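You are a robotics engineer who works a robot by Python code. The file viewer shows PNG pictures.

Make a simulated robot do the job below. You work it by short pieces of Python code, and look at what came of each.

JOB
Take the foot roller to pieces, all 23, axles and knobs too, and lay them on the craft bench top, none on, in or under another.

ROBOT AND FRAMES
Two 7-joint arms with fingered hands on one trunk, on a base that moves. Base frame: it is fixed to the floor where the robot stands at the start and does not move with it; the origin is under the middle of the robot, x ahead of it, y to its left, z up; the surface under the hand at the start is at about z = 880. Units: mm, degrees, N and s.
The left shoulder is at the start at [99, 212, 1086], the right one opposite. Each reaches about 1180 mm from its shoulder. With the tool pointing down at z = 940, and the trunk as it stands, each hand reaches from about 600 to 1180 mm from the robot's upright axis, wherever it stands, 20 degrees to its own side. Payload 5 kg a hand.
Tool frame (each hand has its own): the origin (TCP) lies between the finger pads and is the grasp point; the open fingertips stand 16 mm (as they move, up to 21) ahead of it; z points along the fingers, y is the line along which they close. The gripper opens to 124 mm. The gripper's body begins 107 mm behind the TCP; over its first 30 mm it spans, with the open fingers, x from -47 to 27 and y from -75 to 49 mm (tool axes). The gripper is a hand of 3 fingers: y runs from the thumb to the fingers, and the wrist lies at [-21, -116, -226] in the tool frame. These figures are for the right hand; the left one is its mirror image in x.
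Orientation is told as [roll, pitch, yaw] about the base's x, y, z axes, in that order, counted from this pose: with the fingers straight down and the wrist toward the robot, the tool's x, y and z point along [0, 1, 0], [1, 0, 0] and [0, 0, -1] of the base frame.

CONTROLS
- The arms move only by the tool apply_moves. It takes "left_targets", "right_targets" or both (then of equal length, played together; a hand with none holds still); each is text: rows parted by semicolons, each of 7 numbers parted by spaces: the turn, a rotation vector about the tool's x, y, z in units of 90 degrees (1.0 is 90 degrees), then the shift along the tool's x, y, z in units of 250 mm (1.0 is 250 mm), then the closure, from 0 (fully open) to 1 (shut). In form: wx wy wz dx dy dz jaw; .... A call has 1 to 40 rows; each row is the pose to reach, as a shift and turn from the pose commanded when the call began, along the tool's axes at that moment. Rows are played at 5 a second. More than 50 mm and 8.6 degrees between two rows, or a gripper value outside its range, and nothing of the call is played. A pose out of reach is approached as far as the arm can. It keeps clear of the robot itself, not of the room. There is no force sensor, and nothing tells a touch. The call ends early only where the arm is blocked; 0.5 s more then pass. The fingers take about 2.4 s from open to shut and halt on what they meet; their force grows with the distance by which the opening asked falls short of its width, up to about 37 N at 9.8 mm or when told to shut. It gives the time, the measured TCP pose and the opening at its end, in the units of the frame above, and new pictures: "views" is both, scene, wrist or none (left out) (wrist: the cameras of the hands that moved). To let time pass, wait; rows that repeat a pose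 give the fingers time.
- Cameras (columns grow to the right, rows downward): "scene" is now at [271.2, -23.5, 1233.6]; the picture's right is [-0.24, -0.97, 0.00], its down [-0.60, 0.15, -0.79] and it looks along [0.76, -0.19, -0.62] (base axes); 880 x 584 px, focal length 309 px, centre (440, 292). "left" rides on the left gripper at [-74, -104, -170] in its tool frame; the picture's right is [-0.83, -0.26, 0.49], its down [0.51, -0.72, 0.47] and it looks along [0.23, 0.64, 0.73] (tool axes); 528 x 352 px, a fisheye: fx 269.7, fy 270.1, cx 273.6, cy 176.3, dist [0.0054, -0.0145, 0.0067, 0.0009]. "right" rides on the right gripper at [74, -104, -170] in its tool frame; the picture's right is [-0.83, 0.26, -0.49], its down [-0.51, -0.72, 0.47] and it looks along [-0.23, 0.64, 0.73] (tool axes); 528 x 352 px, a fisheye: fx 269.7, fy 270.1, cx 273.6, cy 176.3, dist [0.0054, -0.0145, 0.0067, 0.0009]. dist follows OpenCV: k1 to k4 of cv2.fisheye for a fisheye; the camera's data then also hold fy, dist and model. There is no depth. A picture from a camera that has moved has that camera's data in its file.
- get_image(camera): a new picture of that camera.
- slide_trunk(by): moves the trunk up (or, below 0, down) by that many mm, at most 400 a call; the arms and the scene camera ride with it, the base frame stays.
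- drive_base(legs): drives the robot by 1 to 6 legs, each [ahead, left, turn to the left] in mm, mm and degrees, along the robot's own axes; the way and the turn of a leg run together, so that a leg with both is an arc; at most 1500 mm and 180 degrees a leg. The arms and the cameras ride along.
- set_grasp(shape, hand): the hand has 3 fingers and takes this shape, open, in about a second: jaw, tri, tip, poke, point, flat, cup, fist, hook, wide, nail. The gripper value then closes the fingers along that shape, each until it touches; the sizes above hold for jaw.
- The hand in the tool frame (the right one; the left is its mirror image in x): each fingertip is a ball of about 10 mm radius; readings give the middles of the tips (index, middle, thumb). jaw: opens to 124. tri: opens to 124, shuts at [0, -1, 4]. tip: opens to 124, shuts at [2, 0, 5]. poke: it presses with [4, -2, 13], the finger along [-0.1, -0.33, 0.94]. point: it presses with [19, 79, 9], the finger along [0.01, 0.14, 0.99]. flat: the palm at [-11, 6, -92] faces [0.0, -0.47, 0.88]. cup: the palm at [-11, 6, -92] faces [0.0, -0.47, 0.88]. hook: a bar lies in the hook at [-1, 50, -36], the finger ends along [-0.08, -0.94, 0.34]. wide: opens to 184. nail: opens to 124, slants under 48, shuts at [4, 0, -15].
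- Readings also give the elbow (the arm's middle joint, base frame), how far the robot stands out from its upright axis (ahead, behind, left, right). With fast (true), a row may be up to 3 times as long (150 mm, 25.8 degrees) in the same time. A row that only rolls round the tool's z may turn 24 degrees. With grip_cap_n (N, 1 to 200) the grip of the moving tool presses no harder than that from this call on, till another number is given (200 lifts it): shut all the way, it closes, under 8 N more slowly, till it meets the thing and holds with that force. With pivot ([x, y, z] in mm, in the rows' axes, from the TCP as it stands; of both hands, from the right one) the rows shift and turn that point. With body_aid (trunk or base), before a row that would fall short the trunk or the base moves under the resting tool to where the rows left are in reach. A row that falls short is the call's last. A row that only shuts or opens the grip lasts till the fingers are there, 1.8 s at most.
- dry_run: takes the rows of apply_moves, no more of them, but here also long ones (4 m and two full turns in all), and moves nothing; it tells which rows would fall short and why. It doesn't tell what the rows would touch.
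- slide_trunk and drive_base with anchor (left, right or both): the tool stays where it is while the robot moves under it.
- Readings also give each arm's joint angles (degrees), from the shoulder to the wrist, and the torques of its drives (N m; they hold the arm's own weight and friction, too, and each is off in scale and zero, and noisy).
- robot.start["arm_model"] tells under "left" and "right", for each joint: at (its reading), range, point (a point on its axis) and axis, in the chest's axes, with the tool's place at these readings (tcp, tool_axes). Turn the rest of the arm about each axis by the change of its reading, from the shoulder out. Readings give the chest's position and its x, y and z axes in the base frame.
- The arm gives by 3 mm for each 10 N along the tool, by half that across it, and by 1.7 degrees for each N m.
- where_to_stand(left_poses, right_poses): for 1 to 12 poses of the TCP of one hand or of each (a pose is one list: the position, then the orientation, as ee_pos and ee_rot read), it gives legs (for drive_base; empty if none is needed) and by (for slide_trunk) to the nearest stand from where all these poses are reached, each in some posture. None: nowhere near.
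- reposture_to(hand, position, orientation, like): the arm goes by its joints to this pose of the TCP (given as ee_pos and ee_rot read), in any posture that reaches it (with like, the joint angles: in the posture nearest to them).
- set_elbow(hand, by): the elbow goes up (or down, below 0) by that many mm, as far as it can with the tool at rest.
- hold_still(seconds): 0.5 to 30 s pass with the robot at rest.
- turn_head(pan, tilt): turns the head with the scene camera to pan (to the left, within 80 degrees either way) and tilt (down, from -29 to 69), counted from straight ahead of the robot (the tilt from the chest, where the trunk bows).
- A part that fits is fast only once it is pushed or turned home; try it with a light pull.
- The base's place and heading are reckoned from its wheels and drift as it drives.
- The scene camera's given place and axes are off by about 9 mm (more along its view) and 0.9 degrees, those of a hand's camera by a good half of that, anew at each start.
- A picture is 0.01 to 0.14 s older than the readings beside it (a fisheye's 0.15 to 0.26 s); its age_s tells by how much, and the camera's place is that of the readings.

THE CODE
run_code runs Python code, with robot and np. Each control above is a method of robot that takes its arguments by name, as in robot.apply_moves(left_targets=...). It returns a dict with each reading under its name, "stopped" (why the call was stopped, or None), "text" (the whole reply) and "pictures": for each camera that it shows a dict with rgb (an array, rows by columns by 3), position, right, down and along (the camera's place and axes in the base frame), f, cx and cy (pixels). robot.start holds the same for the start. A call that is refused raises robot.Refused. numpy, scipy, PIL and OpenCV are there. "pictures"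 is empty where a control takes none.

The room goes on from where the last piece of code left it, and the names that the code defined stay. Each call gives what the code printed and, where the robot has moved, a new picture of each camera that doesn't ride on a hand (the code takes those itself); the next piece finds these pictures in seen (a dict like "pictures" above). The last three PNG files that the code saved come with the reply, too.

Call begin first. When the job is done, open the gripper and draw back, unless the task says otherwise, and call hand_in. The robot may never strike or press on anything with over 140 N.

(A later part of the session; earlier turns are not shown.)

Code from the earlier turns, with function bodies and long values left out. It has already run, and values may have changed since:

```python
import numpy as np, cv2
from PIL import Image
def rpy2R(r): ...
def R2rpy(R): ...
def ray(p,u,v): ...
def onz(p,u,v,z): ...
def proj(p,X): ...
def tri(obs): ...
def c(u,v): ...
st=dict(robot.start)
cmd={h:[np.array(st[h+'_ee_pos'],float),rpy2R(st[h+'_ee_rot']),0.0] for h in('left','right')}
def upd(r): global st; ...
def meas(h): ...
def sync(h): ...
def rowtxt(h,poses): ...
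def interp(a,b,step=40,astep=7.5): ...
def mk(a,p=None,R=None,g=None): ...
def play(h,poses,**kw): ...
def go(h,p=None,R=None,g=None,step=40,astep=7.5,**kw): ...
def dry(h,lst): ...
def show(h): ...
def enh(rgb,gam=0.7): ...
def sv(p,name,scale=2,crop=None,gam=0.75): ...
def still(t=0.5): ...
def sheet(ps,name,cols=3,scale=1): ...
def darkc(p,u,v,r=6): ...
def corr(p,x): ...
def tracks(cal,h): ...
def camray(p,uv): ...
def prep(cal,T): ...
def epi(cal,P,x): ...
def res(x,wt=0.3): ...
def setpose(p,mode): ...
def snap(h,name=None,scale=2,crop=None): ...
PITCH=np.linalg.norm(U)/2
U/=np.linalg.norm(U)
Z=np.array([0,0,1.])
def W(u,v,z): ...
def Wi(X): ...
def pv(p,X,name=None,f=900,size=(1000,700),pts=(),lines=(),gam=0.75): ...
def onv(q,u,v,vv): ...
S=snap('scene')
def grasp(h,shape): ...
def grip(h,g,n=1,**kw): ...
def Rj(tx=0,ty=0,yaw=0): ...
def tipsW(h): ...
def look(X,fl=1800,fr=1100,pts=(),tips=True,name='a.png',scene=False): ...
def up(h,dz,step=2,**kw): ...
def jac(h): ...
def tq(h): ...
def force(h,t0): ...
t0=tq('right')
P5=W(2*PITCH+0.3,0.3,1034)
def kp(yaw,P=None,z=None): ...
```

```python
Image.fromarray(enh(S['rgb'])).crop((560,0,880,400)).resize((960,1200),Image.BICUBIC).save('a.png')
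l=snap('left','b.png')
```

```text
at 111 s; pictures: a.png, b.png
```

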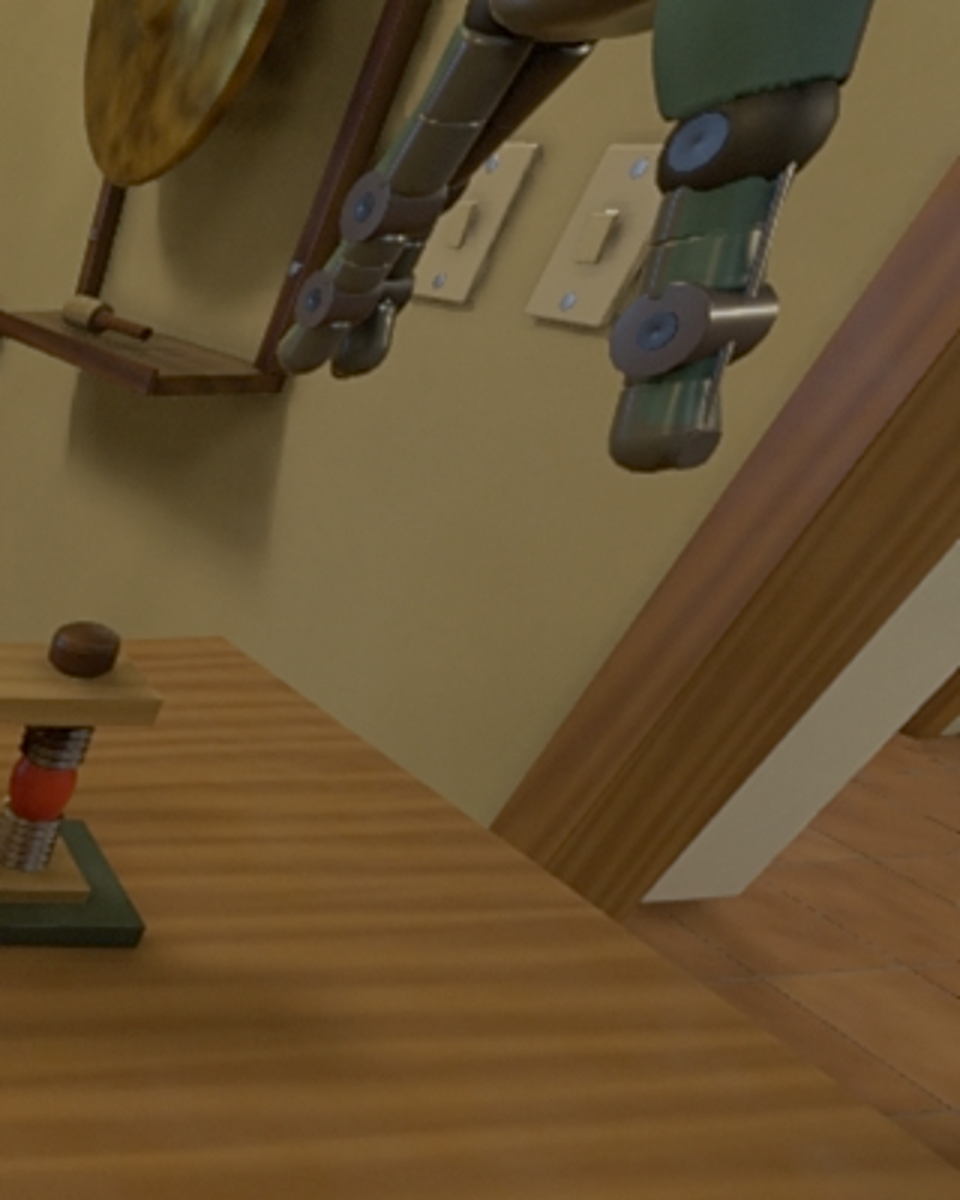

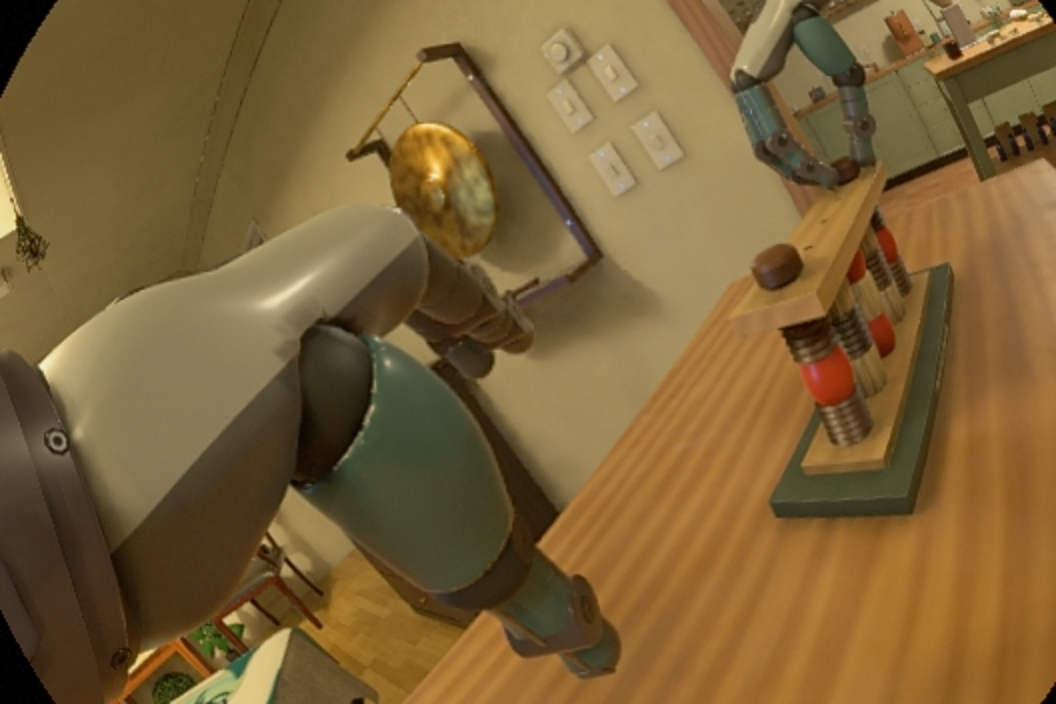

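```python
print(tri([(S,560+597/3,236/3),(l,329,69.5)]), onz(S,560+645/3,903/3,0))
def twist(y0,y1,P=None,z0=1034,z1=1034,astep=7):
    n=int(np.ceil(abs(y1-y0)/astep));ps=[]
    for i in range(1,n+1):
        p,R=kp(y0+(y1-y0)*i/n,P,z0+(z1-z0)*i/n);ps.append((p,R,cmd['right'][2]))
    return play('right',ps)
grip('right',0.66,2)
go('right',*kp(25,z=1037),step=3)
twist(25,-20,z0=1037,z1=1037);still();show('right')
k0=snap('left')
go('right',*kp(-20,z=1034.5),step=3);grip('right',0.74)
grip('right',1.0,2,grip_cap_n=20);show('right')
twist(-20,90,z0=1034.5,z1=1035);still();show('right');print(st['right_fingertips'])
grip('right',0.66,2);go('right',*kp(90,z=1038),step=3)
twist(90,-20,z0=1038,z1=1038);still();k1=snap('left')
Image.fromarray(np.hstack([pv(k,W(2*PITCH,0,1025),f=3500,size=(600,500),pts=[W(2*PITCH,0,1036),W(2*PITCH,0,1017)])['im'] for k in(k0,k1)])).save('a.png')
```

```text
(array([ 949. , -974.2, 1157.7]), array([9.8, 9.8])) [ 1193.3 -2388.9     0. ]
right t 115.4 pos [620.8, -333.7, 1038.8] rot [0.0, 0.0, -36.7] gap 43.0 err [-0.8  1.3  1.8] q [18.9, 123.2, 33.2, 129.1, 84.1, -79.8, 94.7] elb [217.0, -602.9, 1328.7]
right t 118.1 pos [620.8, -334.3, 1035.8] rot [0.0, 0.0, -36.8] gap 21.3 err [-0.8  0.7  1.3] q [18.7, 123.1, 33.0, 129.3, 83.8, -79.7, 94.9] elb [217.1, -602.3, 1329.8]
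right t 122.2 pos [623.3, -334.6, 1037.8] rot [-0.2, -0.1, 73.4] gap 20.3 err [1.1 2.3 2.8] q [5.4, 109.1, 44.3, 109.1, 134.6, -67.5, -45.8] elb [219.4, -655.7, 1212.6]
[[12.0, 19.4, 4.6], [-11.5, 18.1, 4.7], [-0.2, -20.1, 2.6]]
at 128 s; pictures: scene, a.png
```

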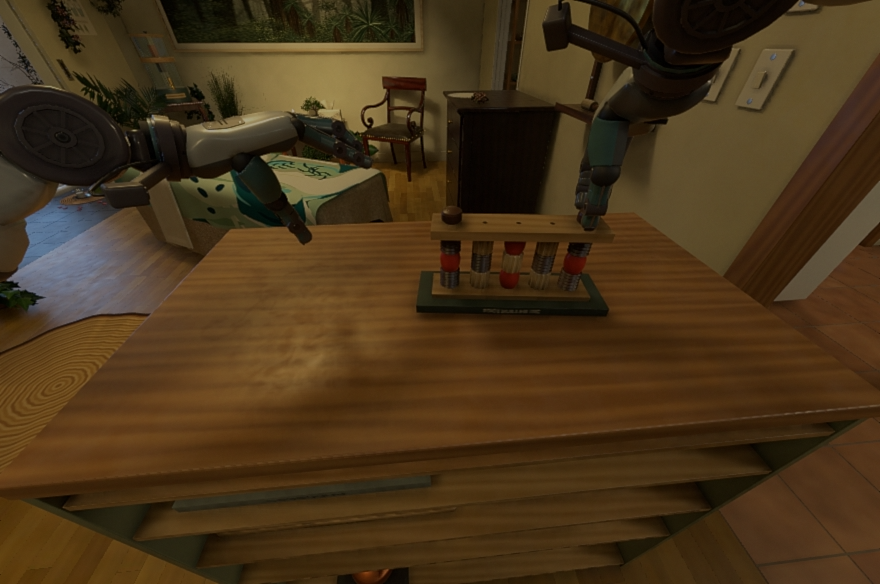

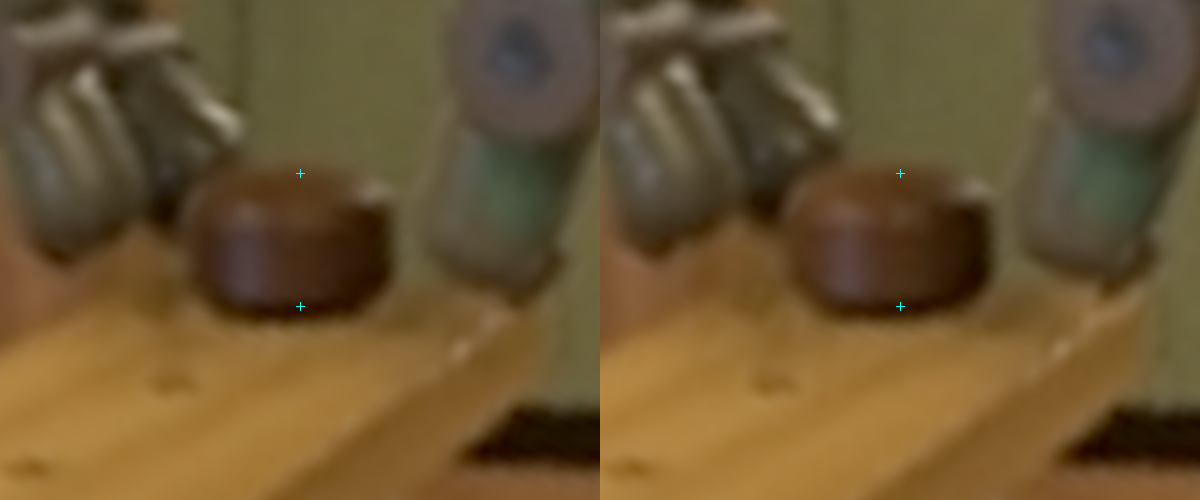

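```python
ks=[k0,k1]
def stroke(z=1034,y0=-20,y1=100,P=None,cap=20):
    go('right',*kp(y0,P,z=z),step=3);grip('right',0.74)
    grip('right',1.0,2,grip_cap_n=cap);g=st['right_finger_gap']
    twist(y0,y1,P,z0=z,z1=z);print(g,st['right_finger_gap'],meas('right')[0]-cmd['right'][0])
    grip('right',0.66,2);go('right',*kp(y1,P,z=z+3),step=3)
    twist(y1,y0,P,z0=z+3,z1=z+3);still()
for i in range(3):
    stroke(z=1033.5);ks.append(snap('left'))
Image.fromarray(np.hstack([pv(k,W(2*PITCH,0,1025),f=3500,size=(360,400),pts=[W(2*PITCH,0,1036),W(2*PITCH,0,1017)])['im'] for k in ks])).save('a.png')
```

```text
20.4 20.1 [0.3 1.1 1.6]
21.5 21.0 [2.  1.1 1.7]
21.8 19.9 [0.8 1.3 1.4]
at 169 s; pictures: scene, a.png
```

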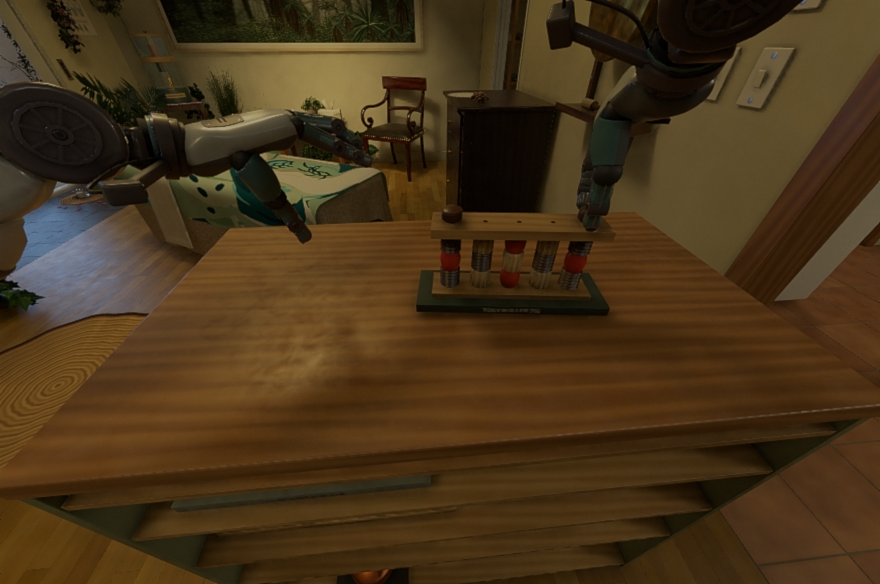

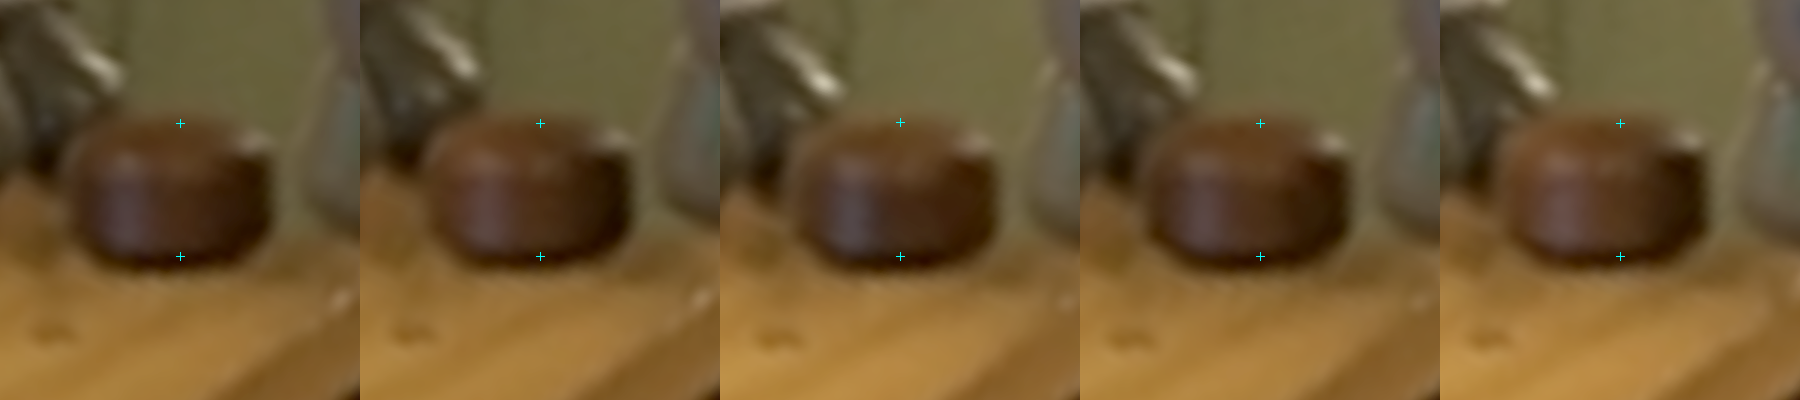

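```python
twist(-20,15,z0=1036.5,z1=1036.5)
go('left',[740,0,1120],[0,-20,-80]);grasp('left','poke');print(st['left_fingertips'])
RLp=Rj(0,-20,-90);PK=np.array([-4,-2,13.])
def lp(u,z,v=0): return W(u,v,z)-RLp@PK,RLp
t=dry('left',[lp(-60,1110),lp(18,1070),lp(18,1008)]);print(t)
if 'every row' in t:
    go('left',*lp(-60,1110),step=30);go('left',*lp(18,1060),step=20);still();show('left')
    snap('left','a.png');snap('right','b.png')
```

```text
[[-4.0, 7.0, 5.8], [13.2, -3.9, -50.7], [-13.9, -2.1, -44.9]]
every row is in reach
left fingertips at the last pose, as now bent (base frame): [[645.0, -266.0, 1018.0], [669.0, -242.0, 1068.0], [643.0, -238.0, 1063.0]]
left t 178.5 pos [650.2, -258.2, 1072.8] rot [-0.1, -19.9, -106.3] gap 0.0 err [ 0.7  0.5 -0.1] q [125.9, 14.2, -67.9, 88.4, 119.0, -63.2, -34.1] elb [572.4, 299.3, 1081.7]
at 179 s; pictures: scene, a.png, b.png
```

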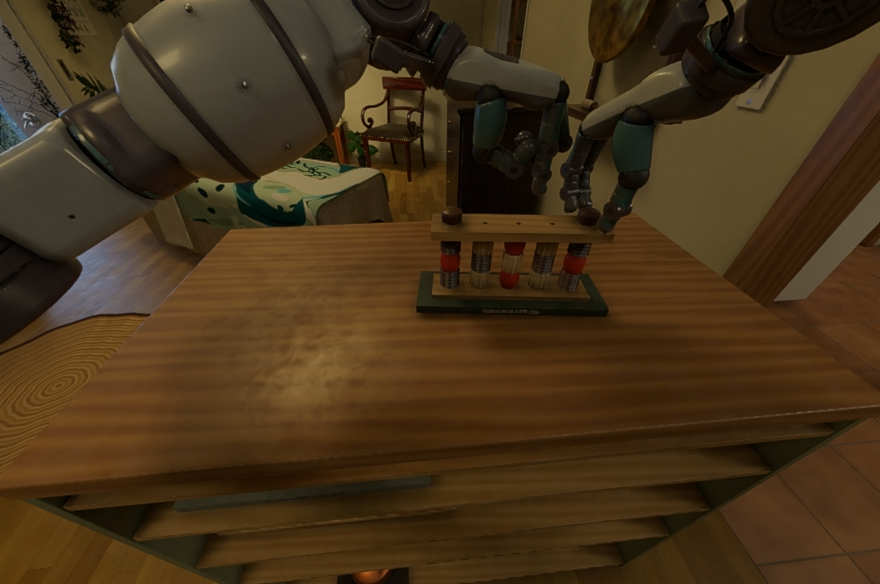

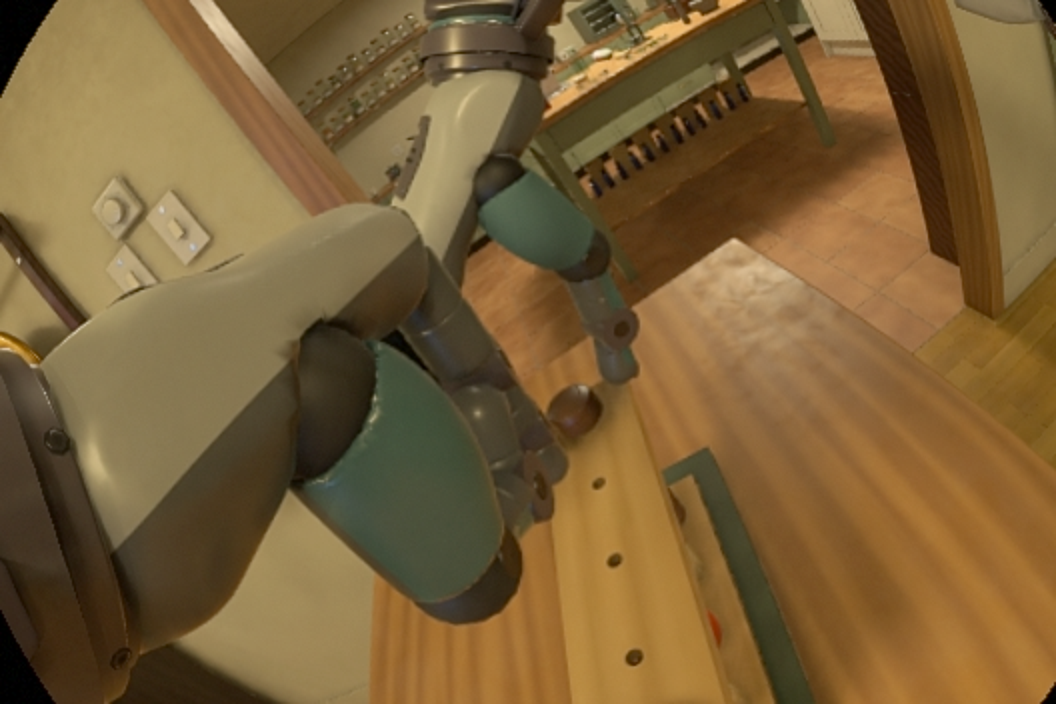

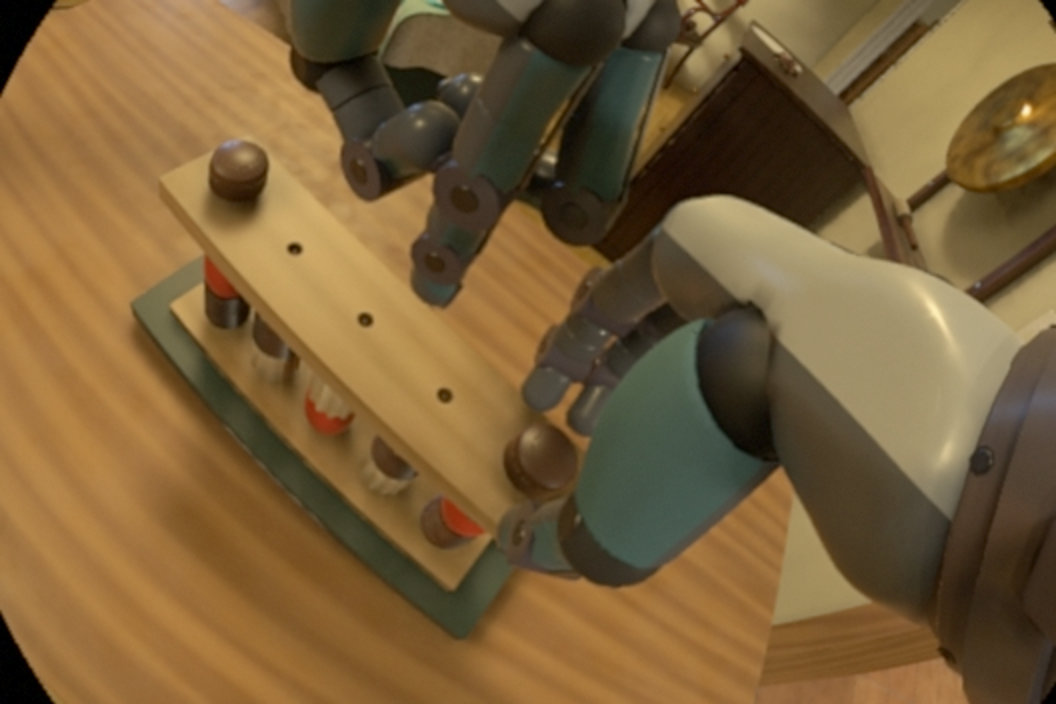

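```python
twist(15,-3,z0=1036.5,z1=1036.5)
go('right',*kp(-3,z=1035),step=3);grip('right',0.76);go('right',*kp(-3,z=1033),step=2)
grip('right',1.0,2,grip_cap_n=37);still();show('right');print(st['right_fingertips'])
go('left',*lp(12,1022),step=8);still();tl0=tq('left');show('left')
for z in(1018,1015,1013,1011):
    go('left',*lp(12,z),step=2);still();print(z,meas('left')[0]-cmd['left'][0],force('left',tl0),st['left_fingertips'][0])
look(W(60,0,1030),fl=1000,fr=900,scene=True);
```

```text
right t 183.2 pos [622.6, -333.7, 1034.6] rot [0.2, 0.0, -19.4] gap 18.2 err [1.2 1.6 1.6] q [24.6, 119.7, 26.6, 129.9, 83.7, -68.4, 77.0] elb [185.8, -620.1, 1312.8]
[[12.9, 18.6, 6.2], [-12.3, 19.1, 3.9], [0.6, -19.9, 2.9]]
left t 185.2 pos [653.4, -253.8, 1035.0] rot [-0.1, -19.9, -106.3] gap 0.0 err [ 2.2 -0.8  0.1] q [123.3, 15.4, -69.1, 89.8, 117.9, -61.8, -35.7] elb [569.9, 306.0, 1057.6]
1018 [ 1.5 -1.5 -0.5] [-0.2 -0.1 -0.2] [-3.6, 2.1, 4.2]
1015 [ 1.2 -0.   1.9] [-0.2  0.7 -4.9] [-3.6, 2.1, 4.2]
1013 [ 0.8 -0.3  3.3] [ 0.8 -0.1 -7.3] [-3.2, 0.8, 3.6]
1011 [ 0.6 -0.1  5.2] [ -0.4  -1.2 -10.8] [-3.2, 0.8, 3.6]
at 190 s; pictures: scene, a.png
```

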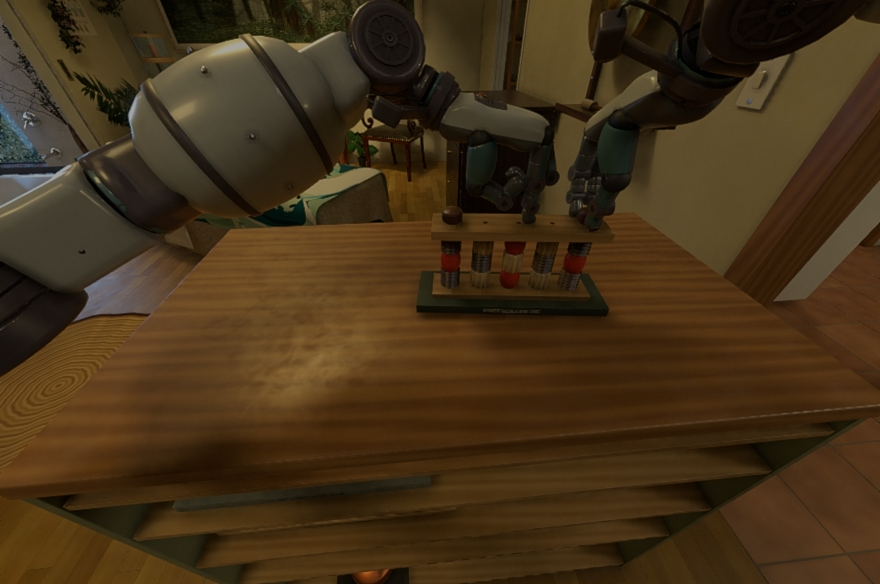

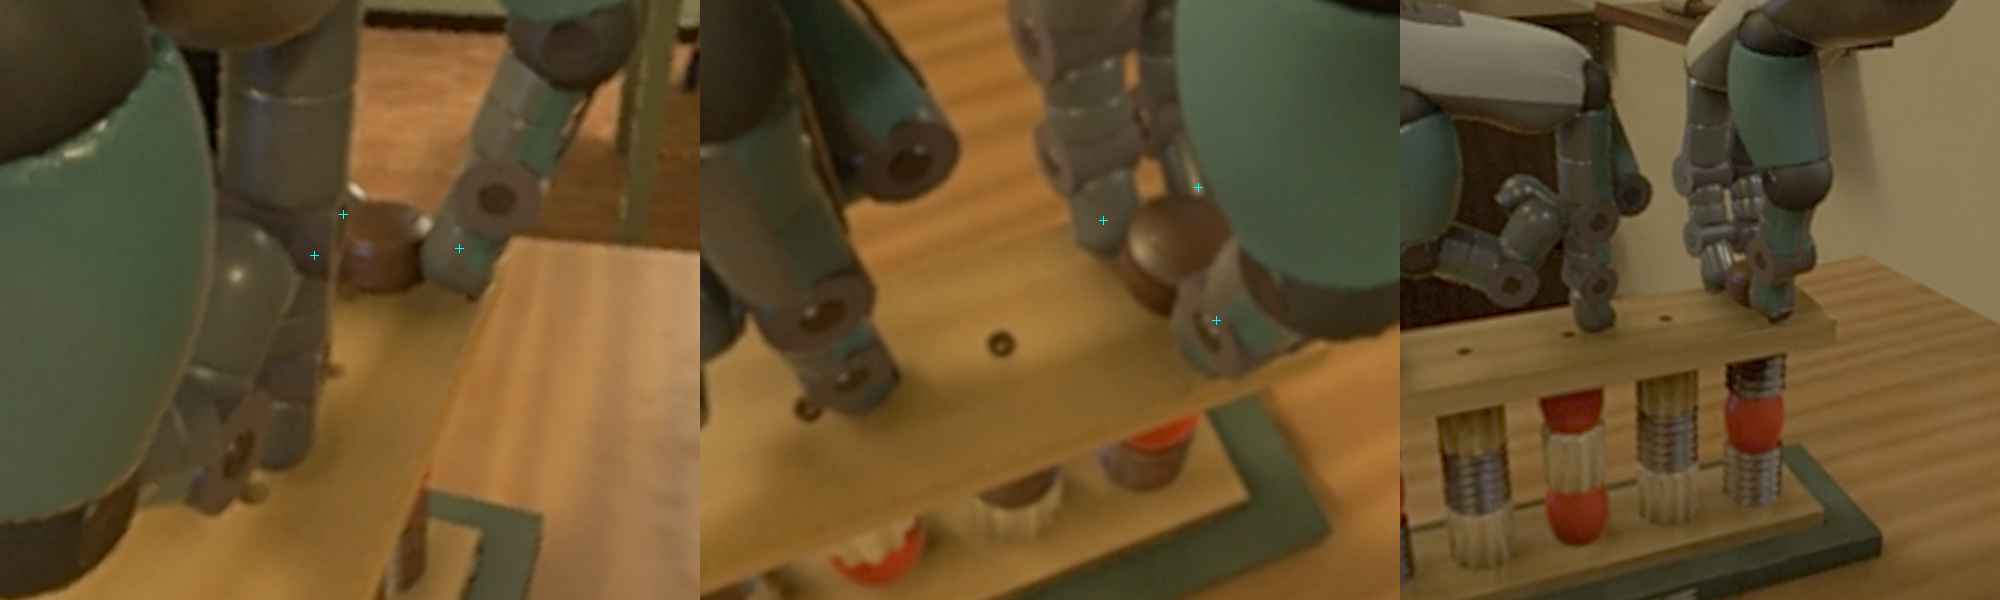

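```python
go('left',*lp(12,1005),step=2);still();print(meas('left')[0]-cmd['left'][0],force('left',tl0),st['left_fingertips'][0])
t0=tq('right');ims=[]
def tile(ims,name,cols=4):
    ims=list(ims)
    while len(ims)%cols: ims.append(ims[0]*0)
    Image.fromarray(np.vstack([np.hstack(ims[i:i+cols]) for i in range(0,len(ims),cols)])).save(name)
for i in range(8):
    up('right',1.5,1.5);still();F=force('right',t0)
    print(i,cmd['right'][0][2],st['right_ee_pos'],st['right_finger_gap'],F,force('left',tl0),st['left_ee_pos'][2])
    ims.append(pv(snap('left'),W(2*PITCH,0,1025),f=1400,size=(400,350))['im'])
    if F[2]>16 or st['right_finger_gap']<16.5: break
tile(ims,'a.png');look(W(60,0,1030),fl=1000,fr=900,scene=True,name='b.png');
```

```text
[-0.6  1.  10.8] [  1.5  -2.4 -22.9] [-4.8, 2.0, 3.2]
0 1034.5 [620.7, -334.1, 1033.4] 18.1 [-1.1 -0.7  2.6] [  2.2  -2.6 -22.8] 1028.7
1 1036.0 [621.1, -333.8, 1033.7] 18.1 [2.3 1.  5. ] [  1.9  -4.2 -22.3] 1027.6
2 1037.5 [621.6, -334.6, 1035.1] 17.7 [1.3 1.9 7.4] [  2.9  -6.5 -22. ] 1027.5
3 1039.0 [621.9, -333.0, 1036.7] 16.5 [ 2.5  2.  10.2] [  2.7  -6.3 -21.8] 1027.4
4 1040.5 [621.3, -332.8, 1037.3] 16.0 [ 3.8 -1.3 10.2] [  2.1  -5.9 -21.9] 1027.4
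at 197 s; pictures: scene, a.png, b.png
```

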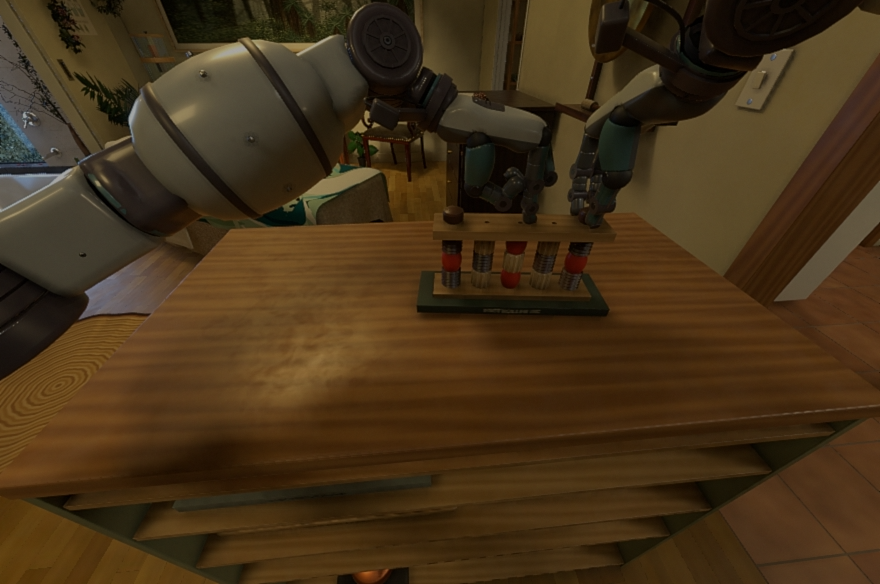

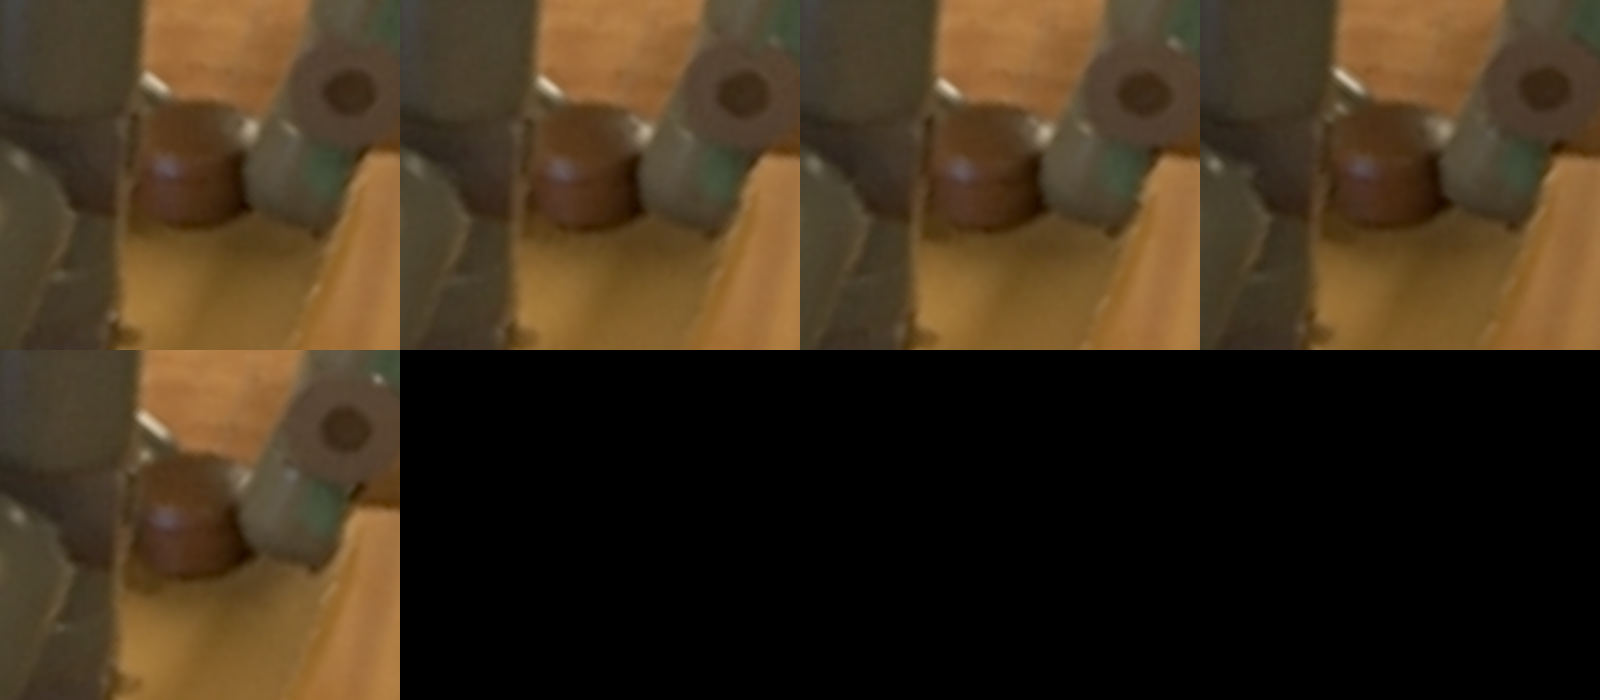

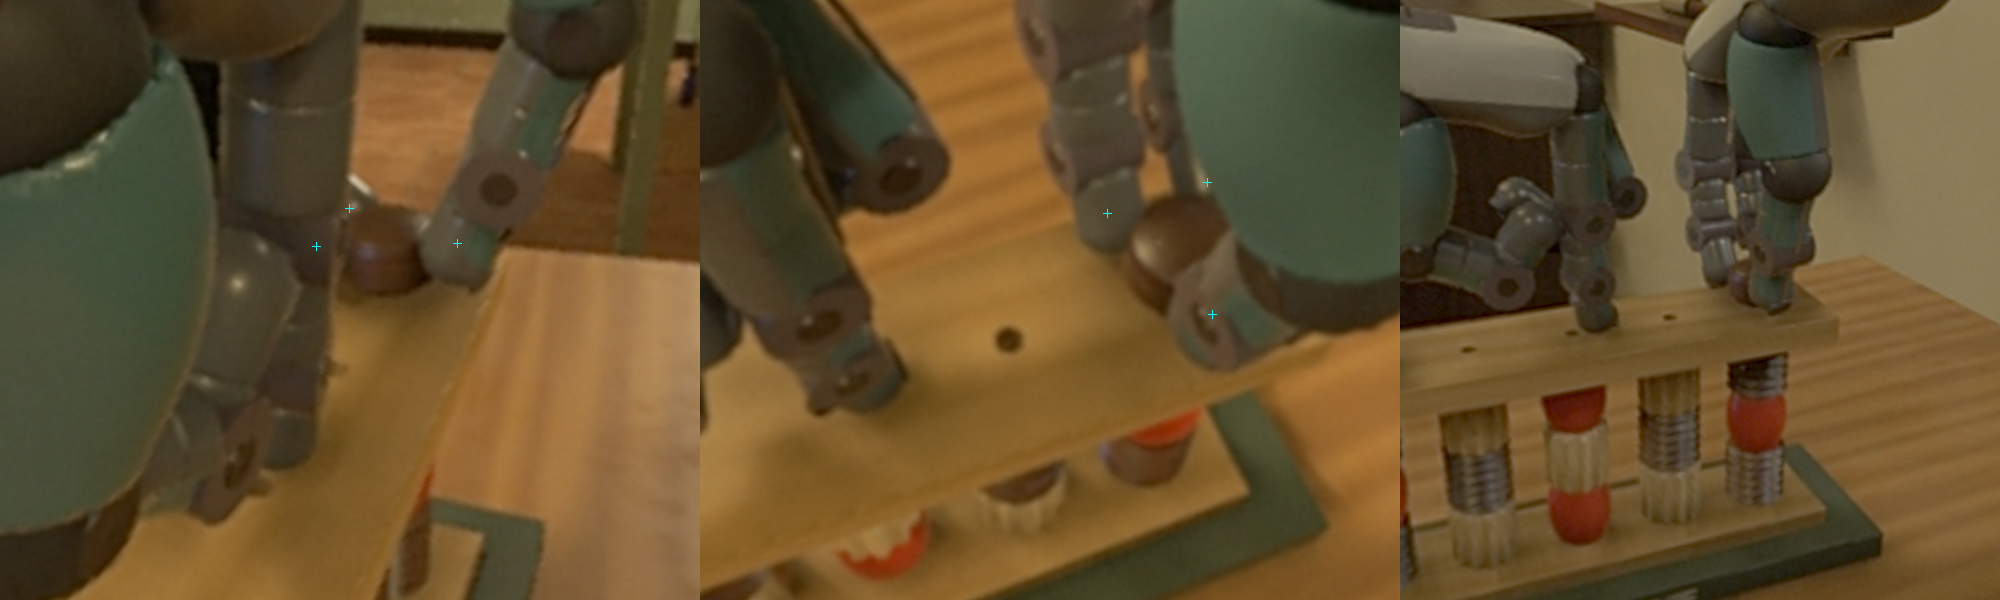

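```python
go('right',*kp(-3,z=1035),step=2);grip('right',0.74,2)
Rk=Rj(0,-4,-3);pk=kp(-3,z=1035)[0]
go('right',pk,Rk);grip('right',0.79,1);still();t0=tq('right')
for z in(1032,1030.5,1029):
    pk[2]=z;go('right',pk,step=1.5);still();print(z,st['right_ee_pos'],force('right',t0),st['right_fingertips'])
look(W(2*PITCH,0,1025),fl=1400,fr=1200,scene=True,name='a.png')
grip('right',1.0,3,grip_cap_n=200);still();print(st['right_ee_pos'],st['right_finger_gap'],force('right',t0),st['right_fingertips'])
look(W(2*PITCH,0,1025),fl=1400,fr=1200,scene=True,name='b.png');
```

```text
1032 [622.2, -335.3, 1035.0] [ 1.1 -0.7 -2.9] [[12.2, 22.3, 5.1], [-12.2, 22.1, 4.9], [-0.1, -21.5, 2.3]]
1030.5 [622.4, -334.9, 1034.9] [ 0.6 -0.  -4.5] [[11.1, 23.9, 4.9], [-12.2, 22.1, 4.9], [-0.7, -22.0, 3.0]]
1029 [620.3, -334.1, 1034.7] [ 0.9  0.7 -7.2] [[11.7, 23.0, 5.2], [-12.6, 23.4, 5.6], [0.4, -21.0, 2.8]]
[619.4, -333.1, 1033.3] 21.3 [ 2.8 -0.9 -5.7] [[13.0, 20.3, 3.8], [-14.4, 21.9, 4.1], [-0.2, -16.8, 2.2]]
at 208 s; pictures: scene, a.png, b.png
```

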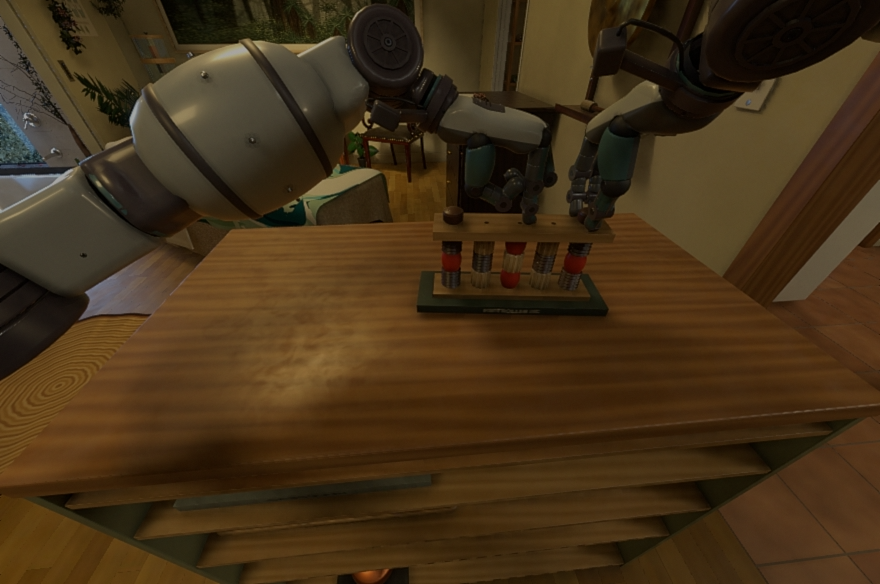

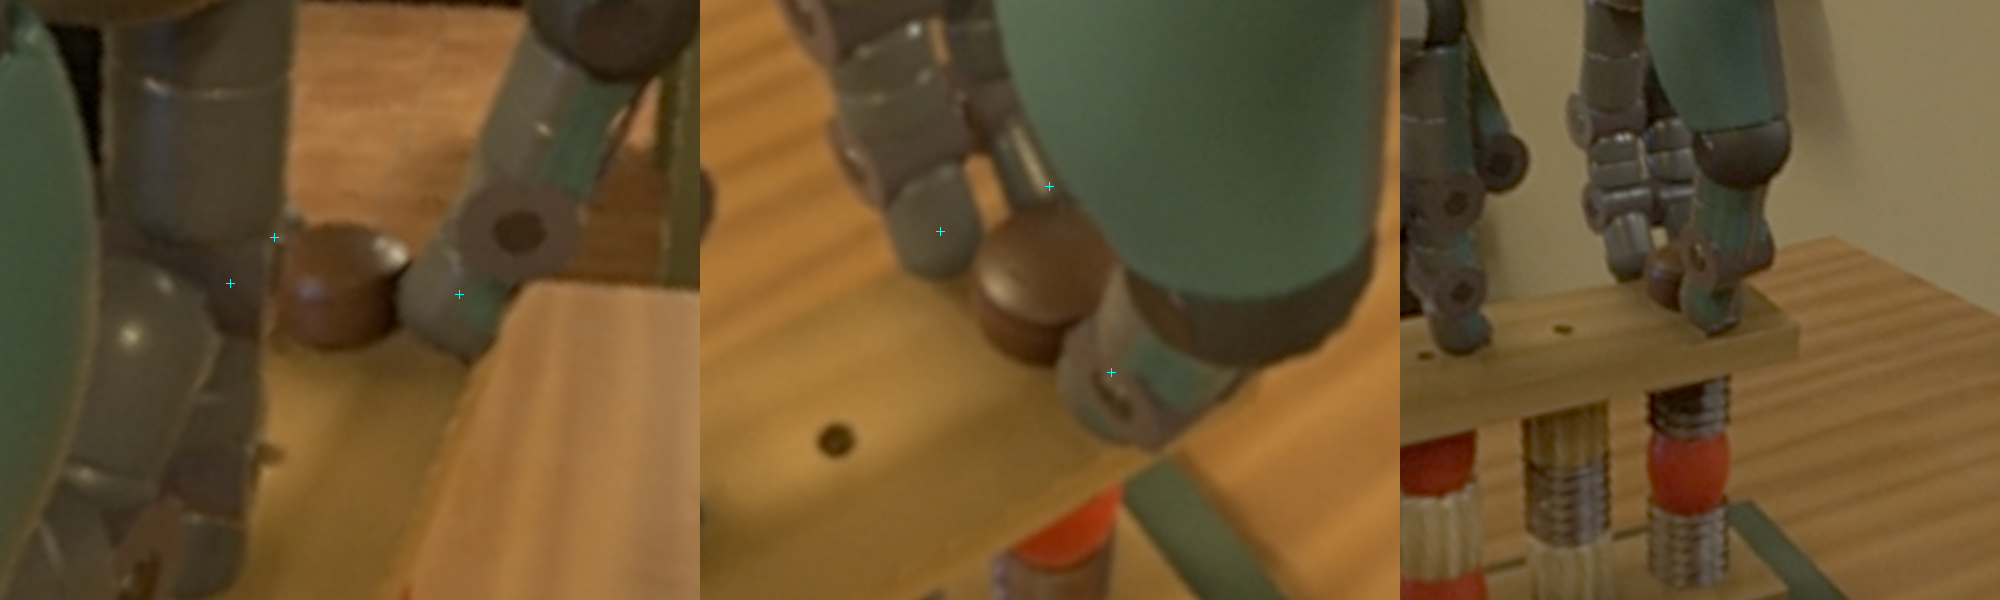

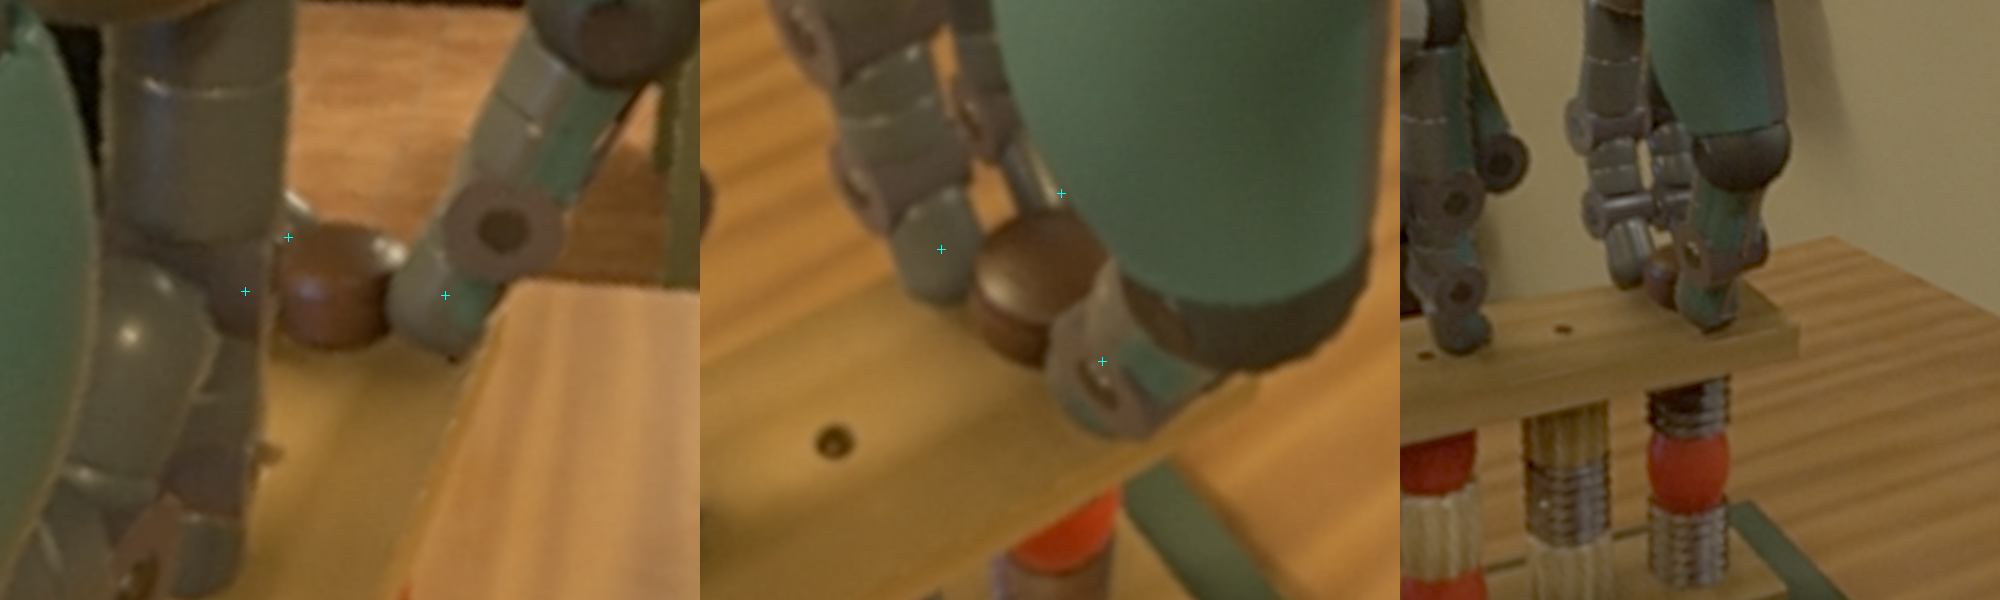

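```python
ims=[]
up('right',4,1.5)
for i in range(8):
    up('right',1.5,1.5);still();F=force('right',t0)
    print(i,cmd['right'][0][2],st['right_ee_pos'],st['right_finger_gap'],F,force('left',tl0),st['left_ee_pos'][2],st['right_fingertips'])
    ims.append(pv(snap('left'),W(2*PITCH,0,1025),f=1400,size=(400,350))['im'])
    if F[2]>18 or st['right_finger_gap']<15.5: break
tile(ims,'a.png');look(W(60,0,1030),fl=1000,fr=900,scene=True,name='b.png');
```

```text
0 1034.5 [619.9, -333.2, 1033.8] 20.9 [ 2.8 -3.2  2.7] [ -0.6  -3.4 -19.9] 1027.4 [[13.0, 18.1, 4.1], [-14.4, 20.8, 4.2], [-0.4, -18.1, 3.0]]
1 1036.0 [621.1, -332.4, 1033.0] 20.8 [ 3.  -3.   4.4] [ -0.2  -3.7 -20.5] 1028.7 [[13.0, 18.1, 4.1], [-14.4, 20.8, 4.2], [-0.4, -18.1, 3.0]]
2 1037.5 [621.0, -332.4, 1033.1] 20.8 [ 1.1 -3.2  6.7] [  0.4  -3.6 -20.6] 1028.7 [[13.0, 18.1, 4.1], [-14.4, 20.8, 4.2], [-0.4, -18.1, 3.0]]
3 1039.0 [621.1, -332.4, 1033.4] 20.8 [ 1.6 -3.8  9.7] [ -0.1  -3.3 -20.9] 1028.7 [[13.0, 18.1, 4.1], [-14.4, 20.8, 4.2], [-0.4, -18.1, 3.0]]
4 1040.5 [620.4, -334.0, 1033.2] 20.7 [ 0.4 -3.9 11.5] [  1.2  -3.7 -21.2] 1028.7 [[13.0, 18.1, 4.1], [-14.4, 20.8, 4.2], [-0.4, -18.1, 3.0]]
5 1042.0 [620.6, -334.1, 1033.4] 20.7 [ 0.2 -3.8 13.5] [  1.1  -4.1 -21.8] 1028.9 [[13.0, 18.1, 4.1], [-14.4, 20.8, 4.2], [-0.4, -18.1, 3.0]]
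6 1043.5 [621.0, -333.9, 1035.9] 19.7 [ 0.7 -4.1 14.8] [  0.5  -2.7 -22.1] 1027.6 [[13.7, 20.3, 4.3], [-13.5, 20.9, 5.6], [0.4, -18.0, 2.9]]
7 1045.0 [621.1, -334.7, 1034.9] 19.6 [ 0.6 -4.7 15.8] [  0.6  -2.8 -22.4] 1027.6 [[13.7, 20.3, 4.3], [-14.2, 20.5, 5.1], [0.4, -18.0, 2.9]]
at 217 s; pictures: scene, a.png, b.png
```

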